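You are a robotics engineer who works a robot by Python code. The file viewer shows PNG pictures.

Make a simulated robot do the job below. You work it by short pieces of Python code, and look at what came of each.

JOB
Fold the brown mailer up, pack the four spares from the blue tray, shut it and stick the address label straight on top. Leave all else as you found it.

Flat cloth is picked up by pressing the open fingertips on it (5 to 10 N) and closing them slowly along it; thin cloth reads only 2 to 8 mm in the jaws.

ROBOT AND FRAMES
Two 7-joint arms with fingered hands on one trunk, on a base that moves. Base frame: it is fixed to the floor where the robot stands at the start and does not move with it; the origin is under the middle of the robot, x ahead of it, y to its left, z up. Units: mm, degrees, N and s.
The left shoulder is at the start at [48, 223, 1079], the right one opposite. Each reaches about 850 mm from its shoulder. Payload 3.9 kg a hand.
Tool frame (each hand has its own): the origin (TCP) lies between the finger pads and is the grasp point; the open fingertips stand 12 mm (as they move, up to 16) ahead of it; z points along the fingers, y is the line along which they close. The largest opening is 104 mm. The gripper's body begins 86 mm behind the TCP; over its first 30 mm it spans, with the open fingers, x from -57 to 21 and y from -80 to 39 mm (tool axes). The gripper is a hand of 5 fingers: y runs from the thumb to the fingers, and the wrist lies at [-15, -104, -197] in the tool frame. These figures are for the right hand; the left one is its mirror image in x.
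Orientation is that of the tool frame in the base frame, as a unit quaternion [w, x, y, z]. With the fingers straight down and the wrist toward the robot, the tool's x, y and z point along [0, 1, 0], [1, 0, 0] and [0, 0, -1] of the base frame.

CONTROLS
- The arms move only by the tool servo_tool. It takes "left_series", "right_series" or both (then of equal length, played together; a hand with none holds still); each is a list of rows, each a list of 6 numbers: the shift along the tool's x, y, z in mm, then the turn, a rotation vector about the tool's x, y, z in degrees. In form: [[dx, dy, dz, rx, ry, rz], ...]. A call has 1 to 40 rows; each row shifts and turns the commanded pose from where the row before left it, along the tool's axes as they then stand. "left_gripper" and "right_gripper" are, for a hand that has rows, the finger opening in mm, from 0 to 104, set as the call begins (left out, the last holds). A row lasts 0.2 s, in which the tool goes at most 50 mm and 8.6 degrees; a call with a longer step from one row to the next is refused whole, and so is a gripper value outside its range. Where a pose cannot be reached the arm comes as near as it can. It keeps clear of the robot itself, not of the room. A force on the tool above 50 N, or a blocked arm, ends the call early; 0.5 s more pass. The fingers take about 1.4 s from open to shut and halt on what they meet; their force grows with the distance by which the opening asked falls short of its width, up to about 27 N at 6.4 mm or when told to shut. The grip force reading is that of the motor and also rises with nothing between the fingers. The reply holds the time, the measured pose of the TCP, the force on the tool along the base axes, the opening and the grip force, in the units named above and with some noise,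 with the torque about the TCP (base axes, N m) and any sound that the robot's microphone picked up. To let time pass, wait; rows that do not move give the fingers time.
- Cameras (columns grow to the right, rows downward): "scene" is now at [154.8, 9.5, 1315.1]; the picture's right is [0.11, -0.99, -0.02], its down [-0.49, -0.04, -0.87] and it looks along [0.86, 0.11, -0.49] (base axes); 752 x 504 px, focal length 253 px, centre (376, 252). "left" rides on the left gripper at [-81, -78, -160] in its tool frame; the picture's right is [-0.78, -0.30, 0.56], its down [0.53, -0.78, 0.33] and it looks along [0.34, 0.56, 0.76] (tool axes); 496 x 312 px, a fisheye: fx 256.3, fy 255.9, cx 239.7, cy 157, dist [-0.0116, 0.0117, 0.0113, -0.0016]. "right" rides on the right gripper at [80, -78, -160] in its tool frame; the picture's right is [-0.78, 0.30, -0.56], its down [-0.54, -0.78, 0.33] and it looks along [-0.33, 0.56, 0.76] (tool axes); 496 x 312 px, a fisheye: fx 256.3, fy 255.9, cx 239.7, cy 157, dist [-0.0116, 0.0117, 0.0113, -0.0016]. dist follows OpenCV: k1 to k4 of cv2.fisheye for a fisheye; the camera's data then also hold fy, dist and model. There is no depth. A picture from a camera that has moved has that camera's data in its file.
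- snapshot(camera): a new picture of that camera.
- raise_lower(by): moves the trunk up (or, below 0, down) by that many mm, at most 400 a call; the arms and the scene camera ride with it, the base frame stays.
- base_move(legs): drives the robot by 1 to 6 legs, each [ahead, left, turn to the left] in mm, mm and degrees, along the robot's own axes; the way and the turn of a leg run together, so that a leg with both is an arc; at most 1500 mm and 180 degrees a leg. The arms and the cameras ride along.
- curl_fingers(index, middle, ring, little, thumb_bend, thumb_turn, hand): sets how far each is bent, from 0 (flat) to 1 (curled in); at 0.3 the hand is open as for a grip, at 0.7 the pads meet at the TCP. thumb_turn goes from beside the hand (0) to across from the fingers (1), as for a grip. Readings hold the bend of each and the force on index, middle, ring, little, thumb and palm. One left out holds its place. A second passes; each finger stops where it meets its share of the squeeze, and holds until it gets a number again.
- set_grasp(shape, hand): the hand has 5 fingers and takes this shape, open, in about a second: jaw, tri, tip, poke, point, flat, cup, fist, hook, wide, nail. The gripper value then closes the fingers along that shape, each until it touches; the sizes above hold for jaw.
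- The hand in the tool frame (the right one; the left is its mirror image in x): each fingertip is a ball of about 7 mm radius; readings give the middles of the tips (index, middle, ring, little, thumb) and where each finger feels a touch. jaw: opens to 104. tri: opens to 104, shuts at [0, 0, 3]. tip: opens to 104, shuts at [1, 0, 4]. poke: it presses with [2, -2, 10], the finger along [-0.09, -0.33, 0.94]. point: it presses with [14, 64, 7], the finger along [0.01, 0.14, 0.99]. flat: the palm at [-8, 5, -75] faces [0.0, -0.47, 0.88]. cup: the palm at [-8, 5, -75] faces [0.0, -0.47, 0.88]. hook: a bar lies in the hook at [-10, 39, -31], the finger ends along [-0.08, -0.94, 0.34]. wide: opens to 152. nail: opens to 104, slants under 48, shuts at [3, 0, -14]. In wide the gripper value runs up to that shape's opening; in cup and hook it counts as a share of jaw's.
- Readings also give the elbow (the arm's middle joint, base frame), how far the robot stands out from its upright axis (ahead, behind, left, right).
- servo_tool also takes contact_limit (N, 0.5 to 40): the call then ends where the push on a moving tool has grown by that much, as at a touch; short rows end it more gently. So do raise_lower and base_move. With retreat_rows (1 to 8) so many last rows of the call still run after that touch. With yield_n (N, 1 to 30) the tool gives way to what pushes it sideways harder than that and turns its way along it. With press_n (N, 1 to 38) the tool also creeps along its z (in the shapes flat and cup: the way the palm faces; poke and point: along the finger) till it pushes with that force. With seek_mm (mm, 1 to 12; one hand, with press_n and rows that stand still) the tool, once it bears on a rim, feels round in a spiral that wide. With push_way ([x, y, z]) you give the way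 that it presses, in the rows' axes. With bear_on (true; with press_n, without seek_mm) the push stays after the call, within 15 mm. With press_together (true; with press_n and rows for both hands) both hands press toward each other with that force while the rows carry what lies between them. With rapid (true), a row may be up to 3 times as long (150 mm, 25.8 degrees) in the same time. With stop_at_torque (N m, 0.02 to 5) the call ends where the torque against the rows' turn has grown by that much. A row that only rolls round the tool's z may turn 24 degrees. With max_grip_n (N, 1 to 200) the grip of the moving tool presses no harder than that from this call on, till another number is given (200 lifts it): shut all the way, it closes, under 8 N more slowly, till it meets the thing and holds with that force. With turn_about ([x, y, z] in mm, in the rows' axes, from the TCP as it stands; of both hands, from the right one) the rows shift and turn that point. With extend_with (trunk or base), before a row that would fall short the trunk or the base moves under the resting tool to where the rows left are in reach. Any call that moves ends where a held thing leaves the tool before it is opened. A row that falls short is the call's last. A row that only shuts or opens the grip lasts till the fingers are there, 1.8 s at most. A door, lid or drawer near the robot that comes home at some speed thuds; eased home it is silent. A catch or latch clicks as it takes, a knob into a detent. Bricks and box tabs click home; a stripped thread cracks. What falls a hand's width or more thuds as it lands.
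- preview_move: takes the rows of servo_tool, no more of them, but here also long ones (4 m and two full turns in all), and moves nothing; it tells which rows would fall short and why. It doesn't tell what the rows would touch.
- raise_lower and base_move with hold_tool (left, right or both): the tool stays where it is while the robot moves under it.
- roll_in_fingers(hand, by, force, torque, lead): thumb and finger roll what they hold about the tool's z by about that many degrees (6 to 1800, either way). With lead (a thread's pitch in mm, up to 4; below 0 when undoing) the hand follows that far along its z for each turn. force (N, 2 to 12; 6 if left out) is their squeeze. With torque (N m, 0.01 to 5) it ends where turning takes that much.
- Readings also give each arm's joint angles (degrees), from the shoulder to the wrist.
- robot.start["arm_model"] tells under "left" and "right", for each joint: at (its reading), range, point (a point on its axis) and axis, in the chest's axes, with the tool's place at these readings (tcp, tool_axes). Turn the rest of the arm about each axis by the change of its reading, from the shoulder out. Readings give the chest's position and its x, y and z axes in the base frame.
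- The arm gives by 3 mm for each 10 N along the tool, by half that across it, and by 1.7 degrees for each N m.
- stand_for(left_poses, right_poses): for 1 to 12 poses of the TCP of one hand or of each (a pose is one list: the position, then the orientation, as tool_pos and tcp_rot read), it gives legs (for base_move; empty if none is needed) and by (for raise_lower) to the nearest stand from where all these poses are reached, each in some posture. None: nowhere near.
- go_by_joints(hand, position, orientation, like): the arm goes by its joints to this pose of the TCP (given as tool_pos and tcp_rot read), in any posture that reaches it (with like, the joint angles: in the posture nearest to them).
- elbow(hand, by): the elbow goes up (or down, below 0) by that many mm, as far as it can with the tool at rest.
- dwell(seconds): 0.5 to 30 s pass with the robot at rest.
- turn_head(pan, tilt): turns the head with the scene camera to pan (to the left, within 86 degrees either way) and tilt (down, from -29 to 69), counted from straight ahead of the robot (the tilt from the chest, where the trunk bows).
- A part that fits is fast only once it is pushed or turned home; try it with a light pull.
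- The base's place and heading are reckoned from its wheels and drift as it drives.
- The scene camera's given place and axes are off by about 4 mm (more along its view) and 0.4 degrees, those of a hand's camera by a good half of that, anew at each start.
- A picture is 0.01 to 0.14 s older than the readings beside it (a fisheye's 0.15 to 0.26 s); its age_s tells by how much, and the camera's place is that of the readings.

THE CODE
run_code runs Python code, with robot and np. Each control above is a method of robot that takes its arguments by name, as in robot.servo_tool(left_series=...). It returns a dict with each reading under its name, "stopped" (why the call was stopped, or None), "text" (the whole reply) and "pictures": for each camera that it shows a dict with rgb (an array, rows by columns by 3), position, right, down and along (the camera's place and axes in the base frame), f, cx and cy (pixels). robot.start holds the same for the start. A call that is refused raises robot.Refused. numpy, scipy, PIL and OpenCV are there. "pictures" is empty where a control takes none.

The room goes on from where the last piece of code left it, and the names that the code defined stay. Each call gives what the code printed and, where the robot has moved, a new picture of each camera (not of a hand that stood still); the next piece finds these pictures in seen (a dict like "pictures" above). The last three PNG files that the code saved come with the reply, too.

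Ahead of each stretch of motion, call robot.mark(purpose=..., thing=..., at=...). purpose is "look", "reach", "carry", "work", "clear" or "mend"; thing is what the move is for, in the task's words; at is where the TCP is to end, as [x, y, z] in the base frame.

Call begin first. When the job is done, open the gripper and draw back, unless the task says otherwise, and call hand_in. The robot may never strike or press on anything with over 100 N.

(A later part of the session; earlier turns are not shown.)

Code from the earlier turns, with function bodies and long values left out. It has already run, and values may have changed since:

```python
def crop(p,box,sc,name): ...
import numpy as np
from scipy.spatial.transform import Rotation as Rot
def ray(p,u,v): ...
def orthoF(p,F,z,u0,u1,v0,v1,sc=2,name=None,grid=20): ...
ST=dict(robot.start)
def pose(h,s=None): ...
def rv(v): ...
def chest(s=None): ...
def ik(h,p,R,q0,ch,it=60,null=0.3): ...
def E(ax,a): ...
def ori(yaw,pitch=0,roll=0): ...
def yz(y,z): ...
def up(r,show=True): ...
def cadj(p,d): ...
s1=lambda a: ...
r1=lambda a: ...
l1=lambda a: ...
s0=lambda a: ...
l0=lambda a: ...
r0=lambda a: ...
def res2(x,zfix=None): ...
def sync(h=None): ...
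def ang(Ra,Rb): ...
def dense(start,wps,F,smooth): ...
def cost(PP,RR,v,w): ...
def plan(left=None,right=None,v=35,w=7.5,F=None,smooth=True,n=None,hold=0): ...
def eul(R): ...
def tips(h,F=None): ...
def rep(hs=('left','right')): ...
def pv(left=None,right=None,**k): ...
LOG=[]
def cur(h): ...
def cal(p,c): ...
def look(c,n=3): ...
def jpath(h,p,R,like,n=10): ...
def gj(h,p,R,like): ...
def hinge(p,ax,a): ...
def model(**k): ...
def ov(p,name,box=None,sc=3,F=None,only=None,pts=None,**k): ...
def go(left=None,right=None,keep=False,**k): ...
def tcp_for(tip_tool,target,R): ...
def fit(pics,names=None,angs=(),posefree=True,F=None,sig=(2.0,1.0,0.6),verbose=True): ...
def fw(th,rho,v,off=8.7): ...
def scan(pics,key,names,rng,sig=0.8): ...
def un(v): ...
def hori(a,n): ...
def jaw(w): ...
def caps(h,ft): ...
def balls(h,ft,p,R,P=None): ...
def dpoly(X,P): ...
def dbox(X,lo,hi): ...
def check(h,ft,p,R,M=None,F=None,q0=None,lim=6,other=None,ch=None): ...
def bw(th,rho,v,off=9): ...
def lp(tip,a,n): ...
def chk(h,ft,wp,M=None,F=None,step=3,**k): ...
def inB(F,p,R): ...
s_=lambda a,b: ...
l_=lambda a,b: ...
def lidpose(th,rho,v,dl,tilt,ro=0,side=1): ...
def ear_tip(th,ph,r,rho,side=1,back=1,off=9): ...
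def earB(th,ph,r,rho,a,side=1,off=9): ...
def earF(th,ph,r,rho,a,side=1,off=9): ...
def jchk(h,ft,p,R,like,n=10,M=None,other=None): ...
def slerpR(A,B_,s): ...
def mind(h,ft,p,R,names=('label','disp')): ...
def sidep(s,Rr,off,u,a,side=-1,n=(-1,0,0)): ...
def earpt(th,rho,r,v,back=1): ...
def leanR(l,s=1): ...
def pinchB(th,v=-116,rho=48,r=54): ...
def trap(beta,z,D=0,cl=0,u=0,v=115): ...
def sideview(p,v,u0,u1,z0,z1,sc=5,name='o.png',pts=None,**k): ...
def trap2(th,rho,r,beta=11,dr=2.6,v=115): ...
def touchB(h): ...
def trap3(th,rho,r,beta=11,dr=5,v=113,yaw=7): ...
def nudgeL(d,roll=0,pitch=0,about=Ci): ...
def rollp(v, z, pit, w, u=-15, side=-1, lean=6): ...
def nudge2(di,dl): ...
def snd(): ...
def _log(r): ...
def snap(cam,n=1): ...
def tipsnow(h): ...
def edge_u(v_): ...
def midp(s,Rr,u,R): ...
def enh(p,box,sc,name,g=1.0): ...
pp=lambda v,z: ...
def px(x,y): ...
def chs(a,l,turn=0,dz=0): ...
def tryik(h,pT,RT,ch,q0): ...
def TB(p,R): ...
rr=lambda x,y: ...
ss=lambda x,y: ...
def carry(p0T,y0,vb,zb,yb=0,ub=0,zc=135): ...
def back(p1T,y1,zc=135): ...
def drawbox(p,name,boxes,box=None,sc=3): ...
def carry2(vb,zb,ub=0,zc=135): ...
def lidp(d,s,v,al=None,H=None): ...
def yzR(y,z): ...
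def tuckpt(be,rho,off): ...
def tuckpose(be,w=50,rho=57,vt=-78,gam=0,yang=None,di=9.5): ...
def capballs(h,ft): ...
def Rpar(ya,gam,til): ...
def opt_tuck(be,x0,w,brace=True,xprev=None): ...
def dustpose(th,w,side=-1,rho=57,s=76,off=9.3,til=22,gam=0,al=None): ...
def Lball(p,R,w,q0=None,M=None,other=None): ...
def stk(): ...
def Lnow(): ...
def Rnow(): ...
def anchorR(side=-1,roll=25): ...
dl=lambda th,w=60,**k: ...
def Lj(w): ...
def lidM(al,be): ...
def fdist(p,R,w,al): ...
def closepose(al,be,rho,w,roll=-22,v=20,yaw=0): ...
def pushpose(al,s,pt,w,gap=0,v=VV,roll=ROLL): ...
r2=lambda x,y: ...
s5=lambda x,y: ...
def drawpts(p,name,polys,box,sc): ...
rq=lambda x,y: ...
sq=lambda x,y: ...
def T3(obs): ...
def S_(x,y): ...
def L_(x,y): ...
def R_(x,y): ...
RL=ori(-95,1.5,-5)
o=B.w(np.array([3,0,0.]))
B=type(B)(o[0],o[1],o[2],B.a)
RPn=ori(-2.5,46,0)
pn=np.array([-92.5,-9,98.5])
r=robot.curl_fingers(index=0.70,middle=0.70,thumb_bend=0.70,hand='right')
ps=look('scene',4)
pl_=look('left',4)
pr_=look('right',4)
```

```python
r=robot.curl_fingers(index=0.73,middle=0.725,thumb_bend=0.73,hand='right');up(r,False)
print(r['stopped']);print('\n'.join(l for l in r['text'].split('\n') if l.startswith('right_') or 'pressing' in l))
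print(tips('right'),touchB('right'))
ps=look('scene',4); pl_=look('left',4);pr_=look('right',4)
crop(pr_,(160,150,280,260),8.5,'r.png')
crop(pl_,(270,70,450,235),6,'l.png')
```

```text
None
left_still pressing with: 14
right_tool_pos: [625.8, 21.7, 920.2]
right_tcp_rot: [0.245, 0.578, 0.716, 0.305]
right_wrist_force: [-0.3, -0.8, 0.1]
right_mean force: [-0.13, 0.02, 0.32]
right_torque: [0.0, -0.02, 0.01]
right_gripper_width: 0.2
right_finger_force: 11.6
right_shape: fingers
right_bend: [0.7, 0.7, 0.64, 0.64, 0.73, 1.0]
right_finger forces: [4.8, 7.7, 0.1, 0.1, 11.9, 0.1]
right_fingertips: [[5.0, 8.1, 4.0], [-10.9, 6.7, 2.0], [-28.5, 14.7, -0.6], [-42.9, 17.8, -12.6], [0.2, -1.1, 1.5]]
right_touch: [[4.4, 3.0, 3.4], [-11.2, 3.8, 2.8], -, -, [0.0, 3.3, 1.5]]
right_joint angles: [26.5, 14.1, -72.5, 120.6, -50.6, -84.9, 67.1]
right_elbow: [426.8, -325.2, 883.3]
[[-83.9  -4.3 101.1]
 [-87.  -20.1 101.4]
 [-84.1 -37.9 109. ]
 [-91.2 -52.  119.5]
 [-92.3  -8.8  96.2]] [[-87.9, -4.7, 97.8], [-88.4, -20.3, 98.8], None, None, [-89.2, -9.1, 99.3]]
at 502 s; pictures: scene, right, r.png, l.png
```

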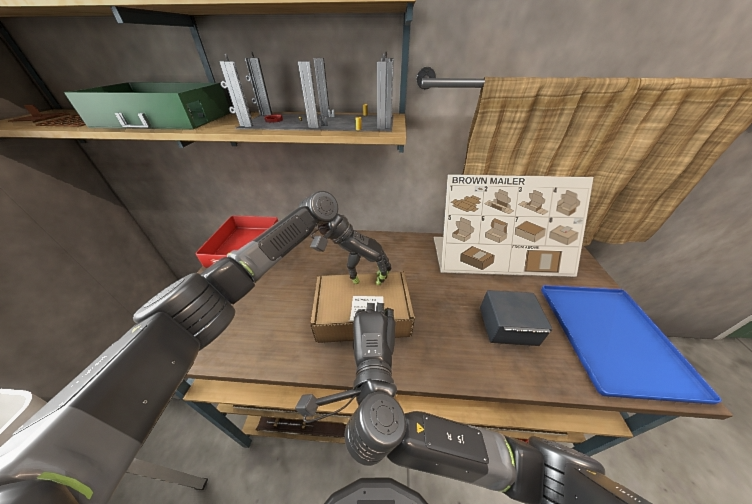

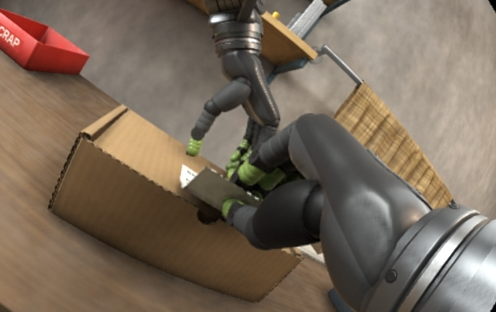

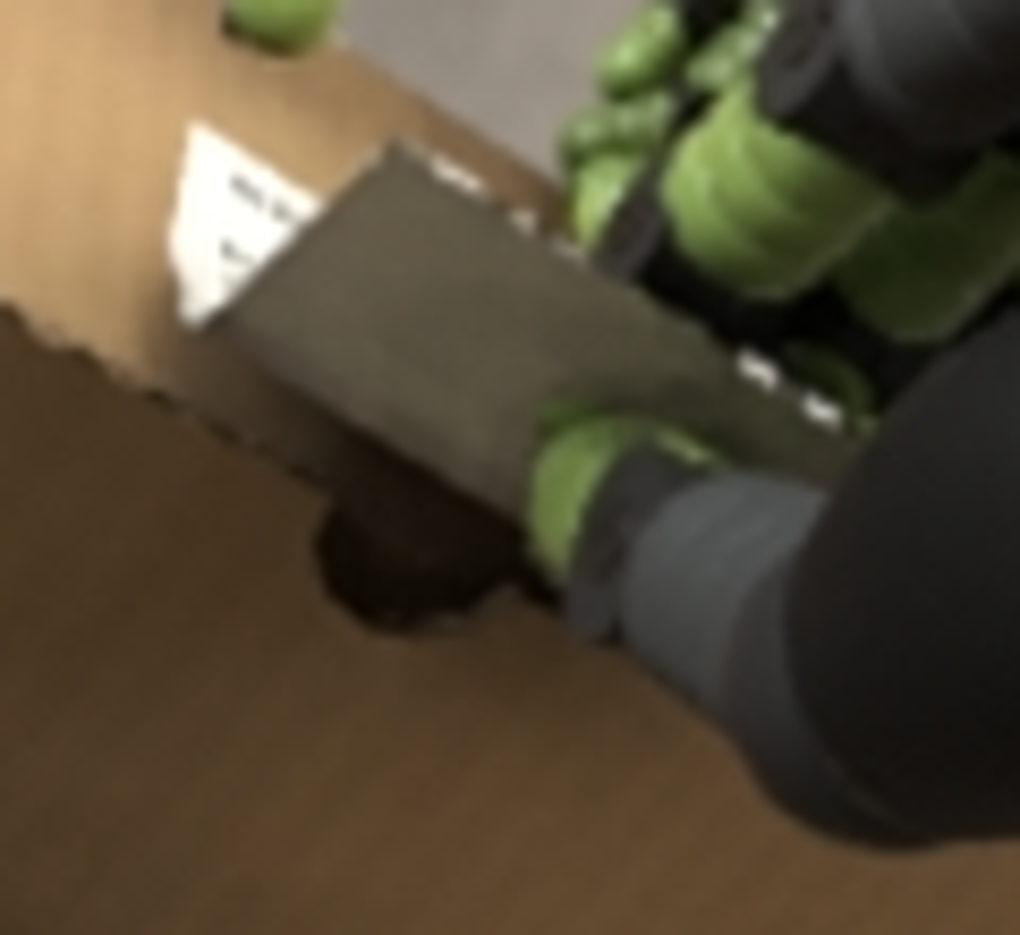

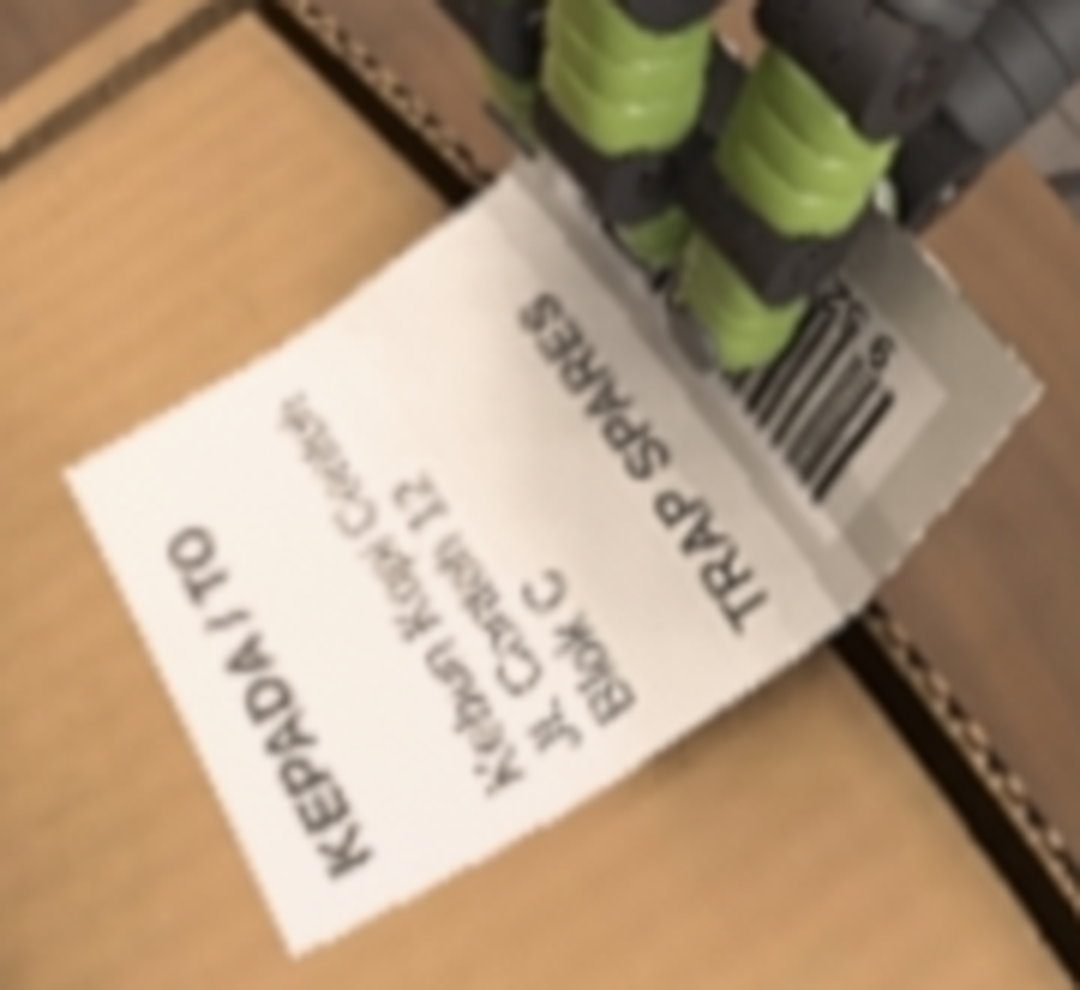

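```python
wp=[(np.array([-74,-9.5,128.]),ori(-2.5,46,0)),(np.array([-56,-10.5,158.]),ori(-2.5,48,0)),(np.array([-54,-11,176.]),ori(-2.5,50,0))]
chk('right',jaw(0),wp,step=1,lim=6,other=Lnow())
robot.mark(purpose="mend",thing="address label",at=B.w(wp[-1][0]).tolist())
r=go(right=wp,v=5,w=3,F=B,keep=True,hold=1,contact_limit=8)
print(r['stopped'],snd(),touchB('right'))
ps=look('scene',4); pl_=look('left',4);pr_=look('right',4)
crop(pr_,(100,130,340,312),4.2,'r.png')
crop(pl_,(230,0,496,260),3.8,'l.png')
```

```text
[-77  -9 123] q [ 24  11 -64 122 -49 -81  59]  []
   [-60 -10 148] q [ 24   8 -59 122 -48 -78  54]  []
   [-54 -11 176] q [ 24   6 -57 123 -48 -76  50]  []
t 504.3 stopped: stopped in row 9 (left hand): the held thing left the tool; the commanded pose is now the measured one
  ! left_touch: [-, [14.3, 24.6, 10.8], -, -, [6.8, -28.8, 11.1]]
  ! right_touch: [[5.7, 5.2, 2.3], [-9.8, 2.1, 0.5], -, -, [-0.1, 3.0, 2.4]]
right tcp [-75.  -10.  125.6] ypr [-2.6 46.1  0.2] err [-21.    1.  -50.4] 3.9 F [ 0.4  0.6 -0.1] w 0.2 ff [6.0, 5.7, 0.0, 0.0, 12.1, 0.1]
   idx [-65.   -5.3 130.4] mid [-69.8 -20.9 128.4] thumb [-76.1  -9.4 123.1] q [ 29  12 -69 122 -46 -85  63]
stopped in row 9 (left hand): the held thing left the tool; the commanded pose is now the measured one [] [[-69.4, -4.5, 127.8], [-73.6, -19.8, 126.7], None, None, [-71.2, -10.2, 126.1]]
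at 504 s; pictures: scene, right, left, r.png, l.png
```

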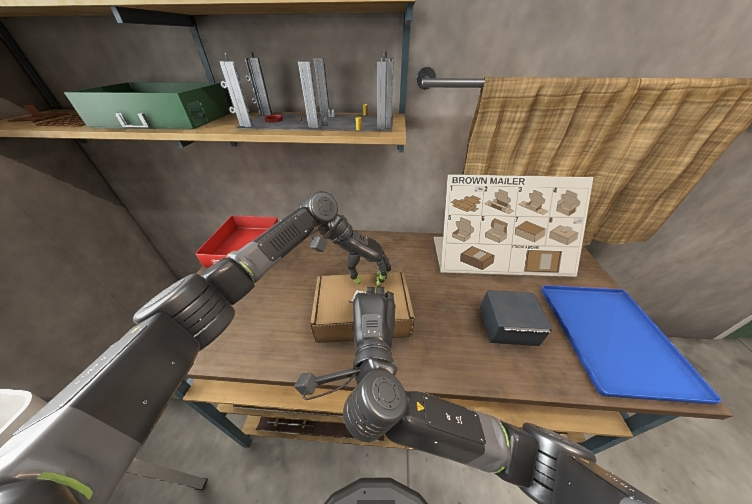

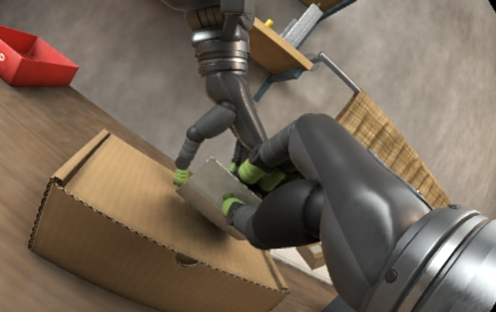

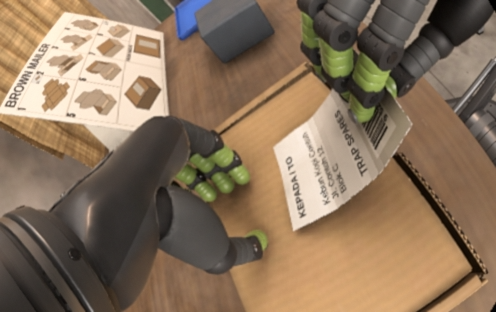

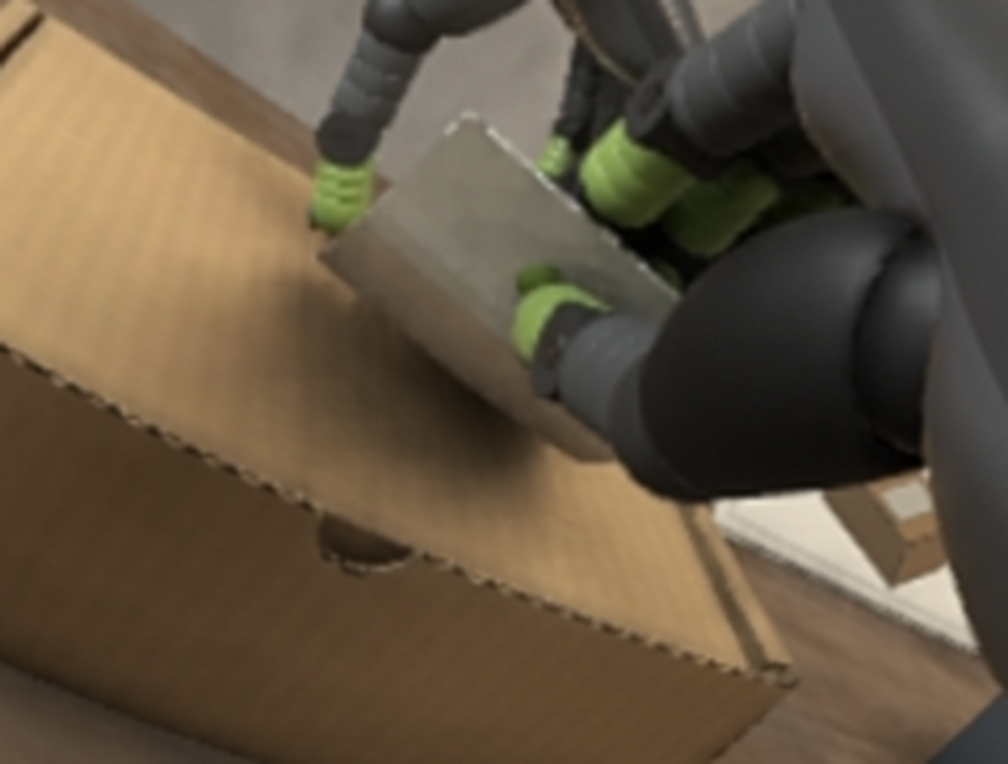

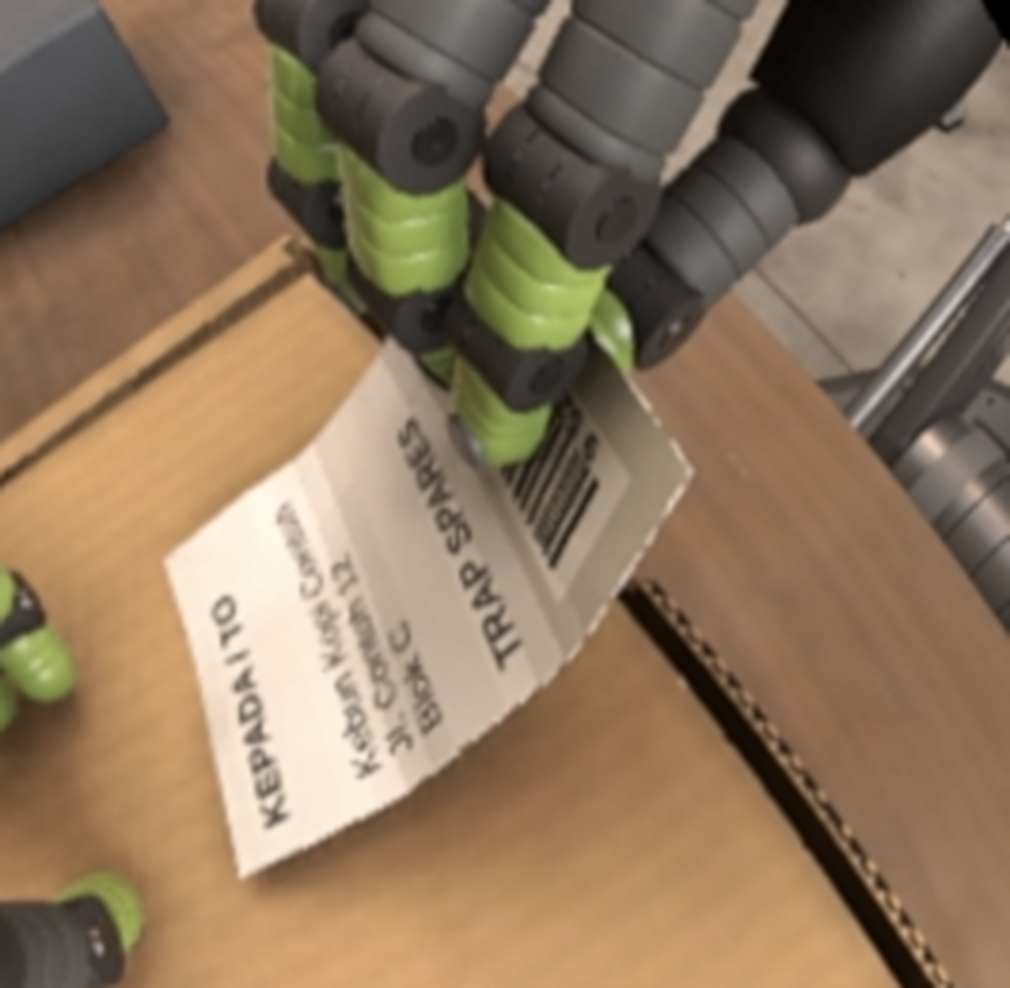

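```python
print('\n'.join(l for l in LOG[-1]['text'].split('\n') if l.startswith('left_') or 'right_finger' in l or 'right_bend' in l))
def L2(x,y): return (pl_,230+x/3.8,y/3.8)
def R2(x,y): return (pr_,100+x/4.2,130+y/4.2)
print('FL',T3([L2(241,877),R2(318,257)]))
print('NL',T3([L2(694,470),R2(468,113)]))
for nm,p,x,y in [('FR',)+L2(163,558),('FRr',)+R2(585,462)]:
    d=B.R.T@ray(p,x,y);o=B.l(np.array(p['position']))
    print(nm,[np.round(o+d*(z-o[2])/d[2],1) for z in (78,82,86)])
print(tips('right'))
```

```text
left_tool_pos: [756.0, 44.5, 911.2]
left_tcp_rot: [0.019, 0.995, 0.083, -0.042]
left_wrist_force: [0.5, 2.2, 13.1]
left_still pressing with: 14
left_torque: [0.29, -0.06, -0.02]
left_gripper_width: 40.0
left_finger_force: 0.1
left_shape: jaw
left_bend: [0.55, 0.56, 0.55, 0.55, 0.54, 1.0]
left_finger forces: [0.0, 2.2, 0.0, 0.0, 10.9, 0.0]
left_fingertips: [[-6.1, 27.2, 3.7], [11.3, 26.1, 3.8], [27.2, 27.3, 0.2], [41.9, 29.0, -12.1], [0.3, -27.2, 2.7]]
left_touch: [-, [14.3, 24.6, 10.8], -, -, [6.8, -28.8, 11.1]]
left_joint angles: [72.4, 13.5, -61.0, 54.8, 95.2, -79.4, -56.2]
left_elbow: [488.0, 264.1, 1077.8]
right_finger_force: 12.2
right_bend: [0.68, 0.71, 0.64, 0.64, 0.73, 1.0]
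right_finger forces: [6.0, 5.7, 0.0, 0.0, 12.1, 0.1]
right_fingertips: [[5.1, 10.2, 3.7], [-10.7, 6.0, 2.1], [-28.5, 14.7, -0.6], [-42.9, 17.8, -12.6], [0.5, -2.6, 0.9]]
FL (array([20.2, 10.6, 71.6]), array([0.7, 0.7]))
NL (array([-69.9,  26.3, 145.9]), array([0.5, 0.5]))
FR [array([  0.2, -59. ,  78. ]), array([ -0.2, -56.2,  82. ]), array([ -0.6, -53.3,  86. ])]
FRr [array([-29.9, -63. ,  78. ]), array([-38.1, -57.5,  82. ]), array([-46.3, -51.9,  86. ])]
[[-65.   -5.3 130.4]
 [-69.8 -20.9 128.4]
 [-66.5 -38.9 136.5]
 [-73.7 -53.  147. ]
 [-76.1  -9.4 123.1]]
at 504 s; pictures: none, as the robot has not moved
```

```python
sync('left');sync('right')
pl0,_=cur('left')
robot.mark(purpose="mend",thing="address label",at=B.w(np.array([-20,-14,156.])).tolist())
r=go(left=[(pl0+[2,0,18],RL),(np.array([64,0,140.]),RL)],right=[(np.array([-68,-10,150.]),ori(-2,52,0)),(np.array([-58,-11,166.]),ori(-1,58,0))],v=10,w=4,F=B,keep=True,lg=41)
print(r['stopped'])
r=robot.curl_fingers(middle=0.685,hand='right');up(r,False)
print(r['stopped']);print('\n'.join(l for l in r['text'].split('\n') if l.startswith(('right_finger','right_bend','right_touch'))))
ps=look('scene',4); pl_=look('left',4);pr_=look('right',4)
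crop(pr_,(100,130,340,312),4.2,'r.png')
crop(pl_,(230,0,496,260),3.8,'l.png')
```

```text
t 506.9 stopped: None
  ! right_touch: [[5.2, 4.7, 2.9], [-9.8, 1.8, 0.9], -, -, [-0.5, 3.1, 2.1]]
left tcp [ 64.1   3.6 131.3] ypr [-94.7   1.   -5.7] err [ 0.1  3.6 -8.7] 0.9 F [-0.2  0.5  0.5] w 39.6 ff [0.0, 0.1, 0.1, 0.0, 0.0, 0.0]
   idx [ 55.5 -23.1 128.7] mid [ 72.8 -24.  125.9] thumb [ 66.   31.5 128.2] q [ 78  12 -59  47  96 -85 -58]
right tcp [-58.7 -10.4 167.7] ypr [-1.  58.   0.1] err [-0.7  0.6  1.7] 0.1 F [-0.5  0.1 -0.4] w 0.2 ff [6.2, 5.4, 0.0, 0.1, 12.0, 0.0]
   idx [-50.1  -5.5 174.4] mid [-54.  -21.2 171.7] thumb [-59.3  -9.9 165. ] q [ 32  15 -71 121 -55 -80  67]
None
None
right_finger_force: 4.5
right_bend: [0.71, 0.69, 0.64, 0.64, 0.72, 1.0]
right_finger forces: [3.7, 1.1, 0.0, 0.1, 4.0, 0.0]
right_fingertips: [[4.8, 5.0, 3.2], [-11.3, 11.4, 2.4], [-28.5, 14.7, -0.6], [-42.9, 17.8, -12.6], [-1.3, -3.7, 2.3]]
right_touch: [[4.4, 1.1, 2.2], [-13.5, 4.7, 1.3], -, -, [0.8, 1.8, 2.7]]
at 508 s; pictures: scene, right, left, r.png, l.png
```

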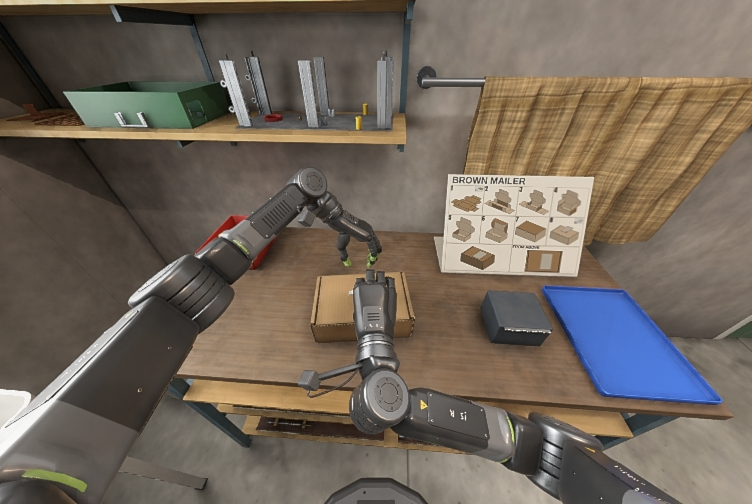

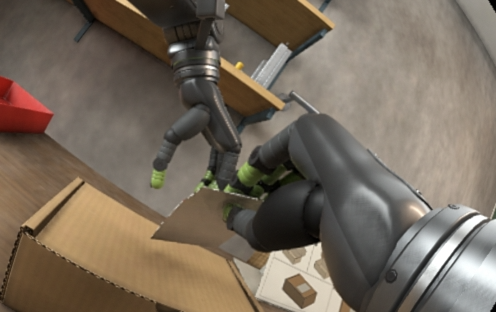

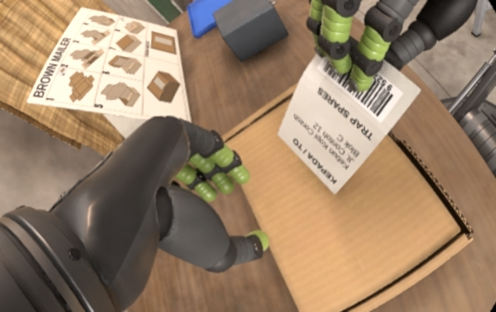

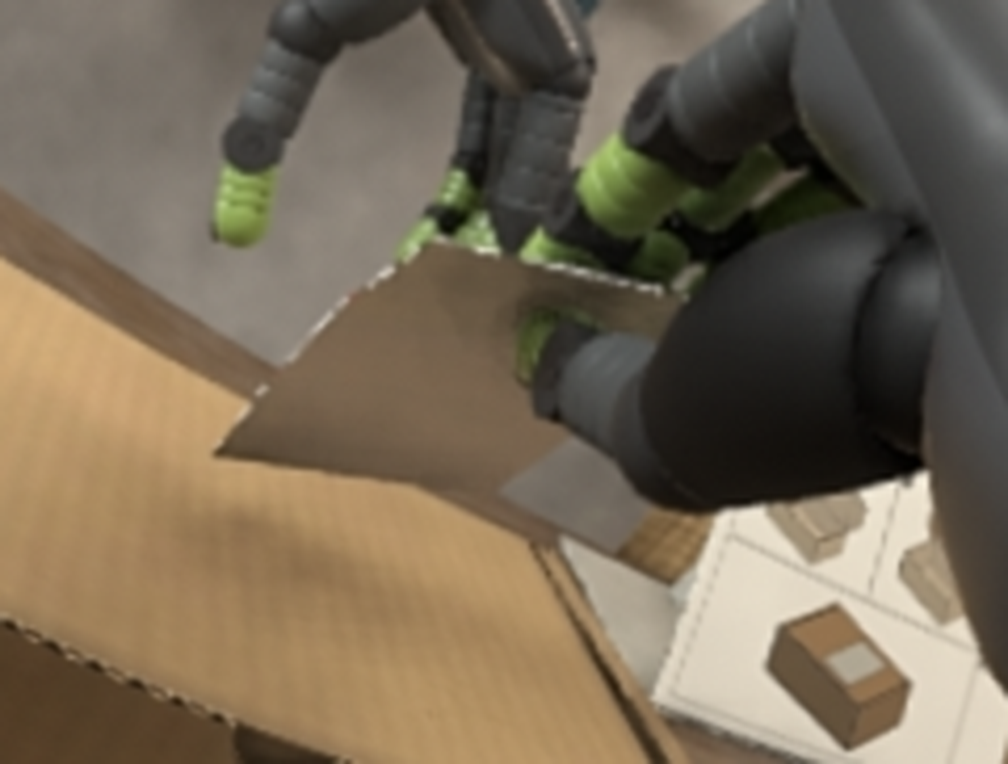

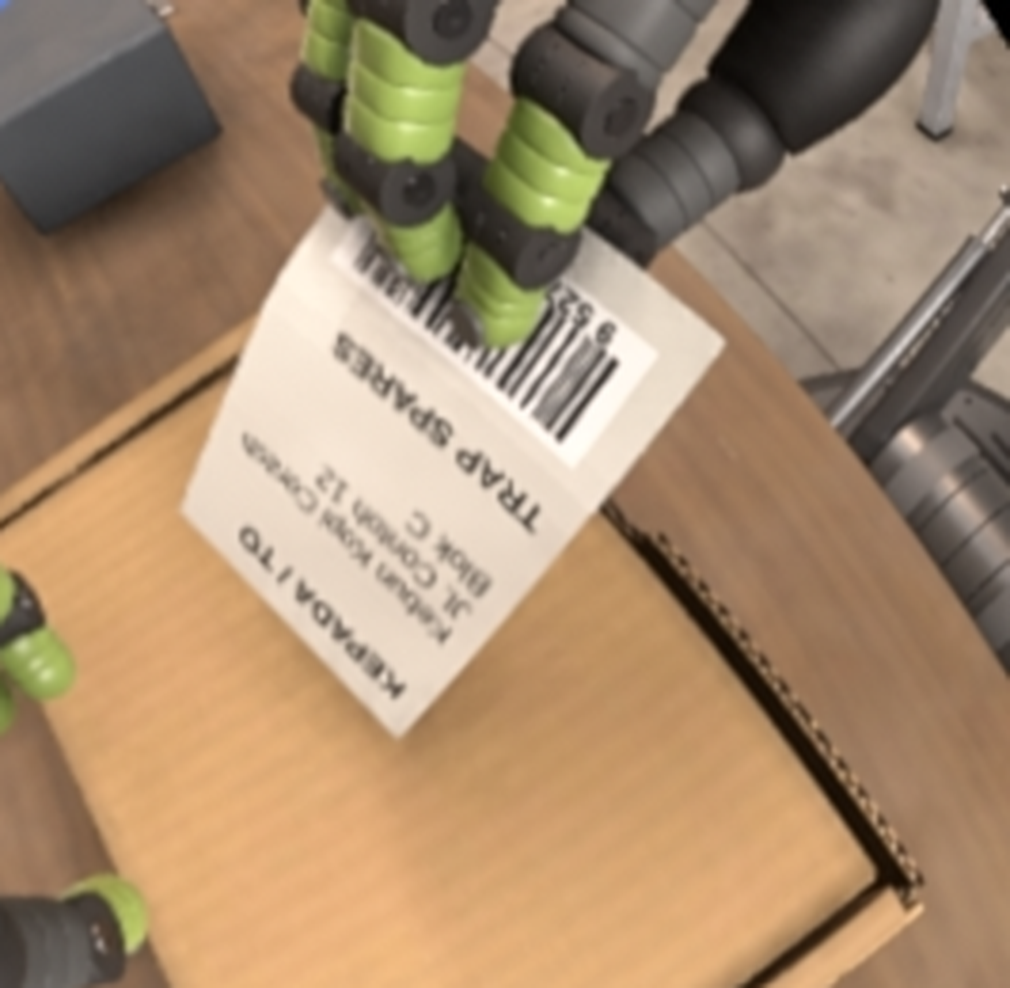

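```python
FLp,e1=T3([L2(398,740),R2(213,455)]);FRp,e2=T3([L2(180,510),R2(500,490)]);NLp,e3=T3([L2(726,343),R2(432,240)])
print(FLp,e1,FRp,e2,NLp,e3)
print('w',np.linalg.norm(FLp-FRp),'l',np.linalg.norm(FLp-NLp),'angle',np.degrees(np.arccos(un(FRp-FLp)@un(NLp-FLp))))
pR,RR_=pose('right');pB,RB=B.l(pR),B.R.T@RR_
for n_,x in (('FL',FLp),('FR',FRp),('NL',NLp)): print(n_,np.round(RB.T@(x-pB),1))
wv=un(FLp-FRp);print('width dir in tool',RB.T@wv,'in B',wv)
```

```text
[ 3.4 18.6 85.7] [0.4 0.4] [ 16.2 -54.5 106.9] [1. 1.] [-75.2  25.9 167. ] [0.5 0.5]
w 77.18089141750048 l 113.31787149430579 angle 88.7954909759883
FL [ 30.2 -36.8  95.7]
FR [-42.6 -11.3  96.5]
NL [ 35.9  -9.6 -14.2]
width dir in tool [ 0.9 -0.3 -0. ] in B [-0.2  0.9 -0.3]
at 508 s; pictures: none, as the robot has not moved
```

```python
Rl=E('z',-18.5)
def RH(yaw,pit,roll=0): return ori(yaw,pit,roll)@Rl.T
wp=[(np.array([-36,-15,168.]),slerpR(cur('right')[1],RH(-1,65),0.6)),(np.array([-16,-18,156.]),RH(-1,65))]
print(np.round(RH(-1,65)@Rl,2))
chk('right',ST['right_fingertips'],wp+[(np.array([-38,-18,97.]),RH(-1,46))],step=1,lim=8,other=Lnow())
```

```text
[[ 0.   0.4  0.9]
 [ 1.  -0.  -0. ]
 [-0.   0.9 -0.4]]
   [-47 -13 168] q [ 27  11 -65 118 -61 -75  71]  []
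   [-33 -15 168] q [ 24   8 -61 113 -66 -72  77]  []
   [-16 -18 157] q [ 22   5 -58 107 -72 -71  87]  []
   [-17 -18 141] q [ 21   4 -56 108 -67 -71  81]  ['i3/other.l3 18']
   [-23 -18 121] q [ 19   2 -55 109 -61 -72  76]  []
   [-38 -18  97] q [ 17   2 -54 111 -58 -75  72]  ['t3/lid 7']
at 508 s; pictures: none, as the robot has not moved
```

```python
r=go(right=wp,v=11,w=5,F=B,keep=True,hold=2)
print(r['stopped'],ST['right_fingertips'],ST['right_bend'])
ps=look('scene',4); pl_=look('left',4);pr_=look('right',4)
crop(pr_,(100,130,340,312),4.2,'r.png')
crop(pl_,(200,30,466,290),3.8,'l.png')
orthoF(pl_,B,78,-100,100,-150,150,3.6,'o.png',grid=20);
```

```text
t 509.3 stopped: None
  ! left_mean force: [-0.22, 0.23, 0.17]
  ! right_mean force: [-0.16, -0.23, -0.2]
  ! right_touch: [[4.3, 1.9, 1.8], [-12.7, 5.1, 1.2], -, -, [0.5, 1.5, 2.6]]
right tcp [-16.3 -15.3 157.1] ypr [-9.  63.6 16.8] err [-0.3  2.7  1.1] 0.2 F [ 0.2 -0.7  0.7] w 0.2 ff [3.8, 1.1, 0.0, 0.0, 4.2, 0.0]
   idx [-11.9 -12.4 163.5] mid [-11.3 -29.7 162.6] thumb [-15.9 -15.4 152.6] q [ 30   9 -66 107 -67 -79  90]
None [[5.3, 6.3, 1.2], [-11.3, 11.4, 2.4], [-28.5, 14.7, -0.6], [-42.9, 17.8, -12.6], [-1.3, -3.7, 2.3]] [0.71, 0.69, 0.64, 0.64, 0.72, 1.0]
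at 509 s; pictures: scene, right, r.png, l.png, o.png
```

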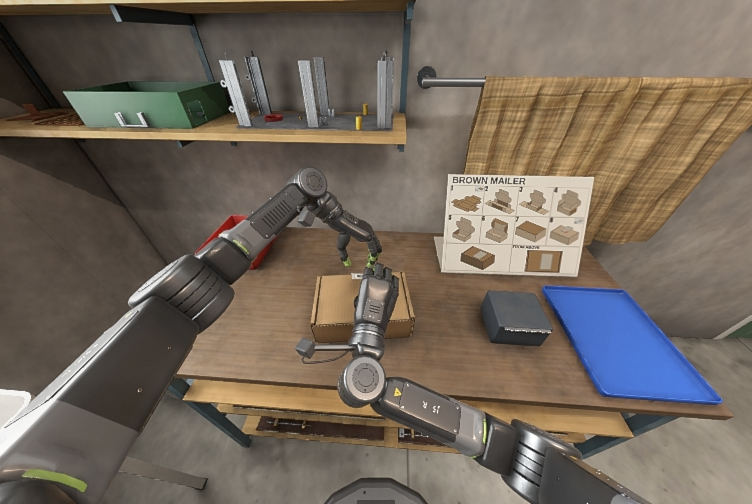

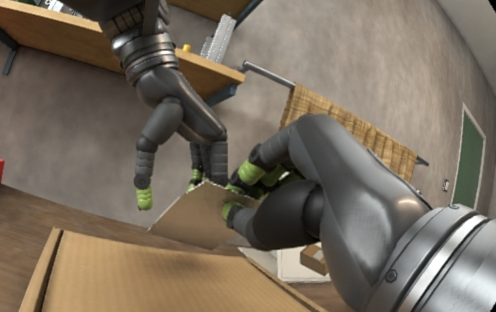

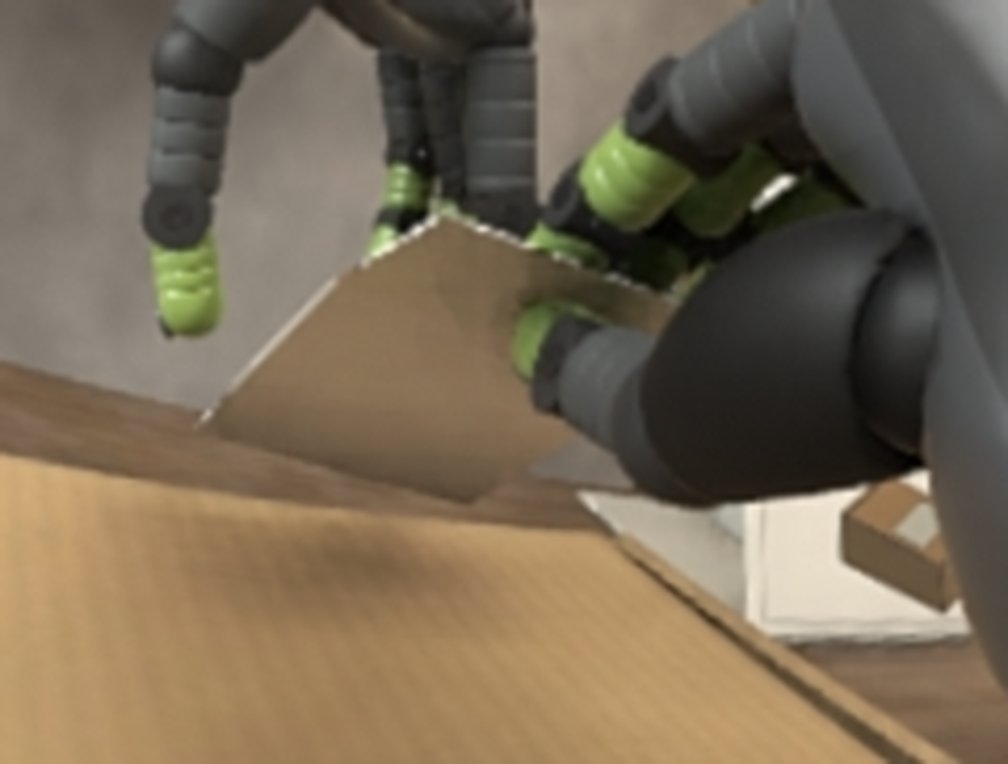

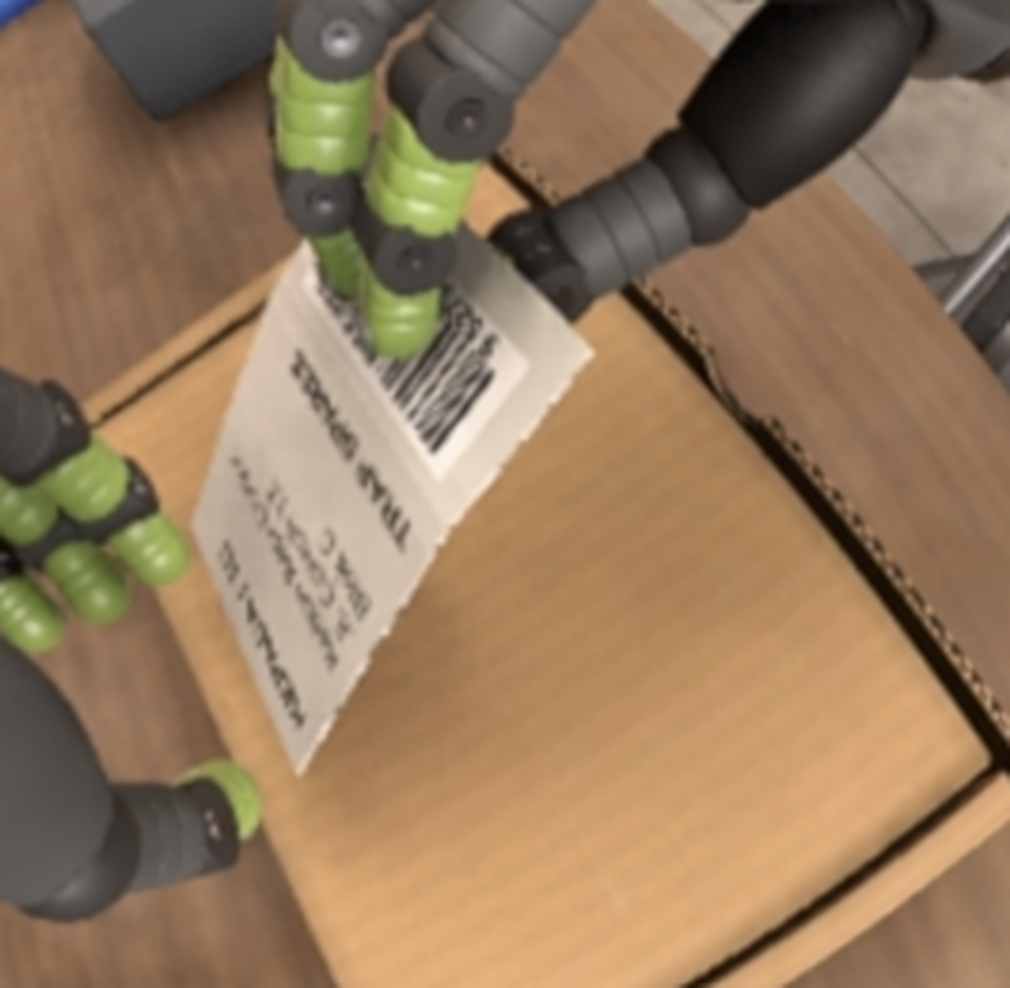

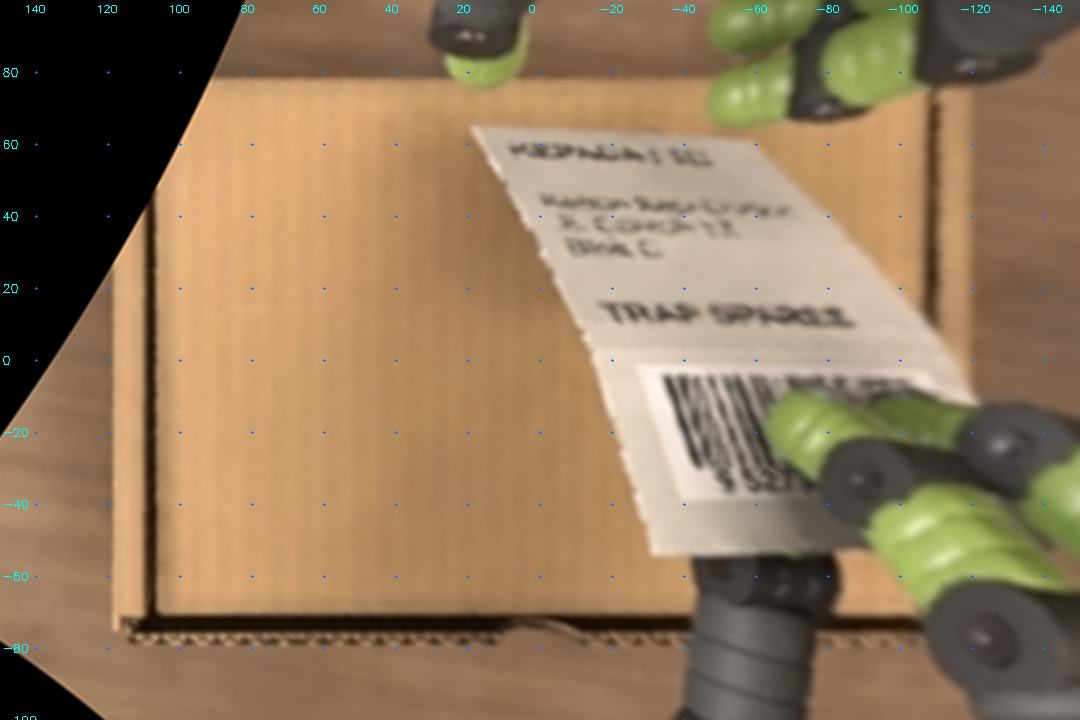

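```python
def L3(x,y): return (pl_,200+x/3.8,30+y/3.8)
FLp,e1=T3([L3(299,776),R2(196,427)]);FRp,e2=T3([L3(192,524),R2(470,503)]);NLp,e3=T3([L3(596,353),R2(442,209)])
print(FLp,e1,FRp,e2,NLp,e3)
print('w',np.linalg.norm(FLp-FRp),'l',np.linalg.norm(FLp-NLp),'angle',np.degrees(np.arccos(un(FRp-FLp)@un(NLp-FLp))))
wv=un(FLp-FRp);lv=un(FLp-NLp);print(np.degrees(np.arcsin(wv)),np.degrees(np.arcsin(lv)))
nrm=un(np.cross(lv,wv));ax=np.cross(nrm,[0,0,1.]);Rf=Rot.from_rotvec(un(ax)*np.arccos(nrm[2])).as_matrix()
l2,w2=Rf@lv,Rf@wv;print('heading when swung flat',np.degrees(np.arctan2(l2[1],l2[0])),np.degrees(np.arctan2(-w2[0],w2[1])))
```

```text
[ 58.8  26.  100.8] [0.4 0.4] [ 57.5 -49.9  91. ] [0. 0.] [-28.8  18.5 170.8] [0.8 0.8]
w 76.54110007048502 l 112.38331726728839 angle 90.01911648279389
[ 1.  82.6  7.4] [ 51.2   3.8 -38.5]
heading when swung flat 1.6006326235451551 1.6197491063390461
at 509 s; pictures: none, as the robot has not moved
```

```python
sync('right');p0,R0=cur('right')
w_=un(wv-lv*(wv@lv));A_=np.stack([lv,w_,np.cross(lv,w_)],1)
a=np.arcsin(lv[2]);l_=np.array([np.cos(a),0,np.sin(a)]);D_=np.stack([l_,[0,1,0],np.cross(l_,[0,1,0])],1)
Rc=D_@A_.T;R1=Rc@R0
print(np.degrees(Rot.from_matrix(Rc).as_rotvec()))
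def RP2(dp): return E('y',dp)@R1
wp=[(np.array([-15.5,-15.5,146.]),R1),(np.array([-16,-15.5,138.]),R1),(np.array([-29.5,-15.5,117.]),RP2(9)),(np.array([-36,-15.5,97.]),RP2(19))]
print(np.round(RP2(19),2))
robot.mark(purpose="carry",thing="address label",at=B.w(wp[-1][0]).tolist())
r=go(right=wp,v=6,w=3.5,F=B,keep=True,hold=2)
print(r['stopped'],ST['right_fingertips'],ST['right_bend'])
ps=look('scene',4); pl_=look('left',4);pr_=look('right',4)
crop(pr_,(100,130,340,312),4.2,'r.png')
orthoF(ps,B,78,-100,100,-150,150,3.6,'s.png',grid=20);
orthoF(pl_,B,78,-90,90,-125,65,5.5,'o.png',grid=10);
```

```text
[-7.3 -0.3  1. ]
[[ 0.2  0.7  0.7]
 [ 1.  -0.2 -0.1]
 [ 0.1  0.7 -0.7]]
t 512.2 stopped: None
  ! left_mean force: [0.11, -0.23, -0.05]
  ! right_mean force: [0.7, 0.0, 0.05]
  ! right_touch: [[3.5, 1.6, 2.3], [-12.4, 5.7, 1.4], -, -, [0.6, 2.2, 2.0]]
right tcp [-33.  -17.5  96.3] ypr [-10.5  46.1   6.3] err [ 3.  -2.  -0.7] 0.3 F [ 0.2 -0.3  0. ] w 0.2 ff [3.7, 1.0, 0.0, 0.0, 4.3, 0.0]
   idx [-27.  -13.6 100.6] mid [-25.7 -31.  101.6] thumb [-34.  -18.1  91.9] q [ 28   9 -65 110 -50 -83  74]
None [[5.3, 6.3, 1.2], [-11.3, 11.4, 2.4], [-28.5, 14.7, -0.6], [-42.9, 17.8, -12.6], [-1.3, -3.7, 2.3]] [0.71, 0.69, 0.64, 0.64, 0.72, 1.0]
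at 512 s; pictures: scene, right, r.png, s.png, o.png
```

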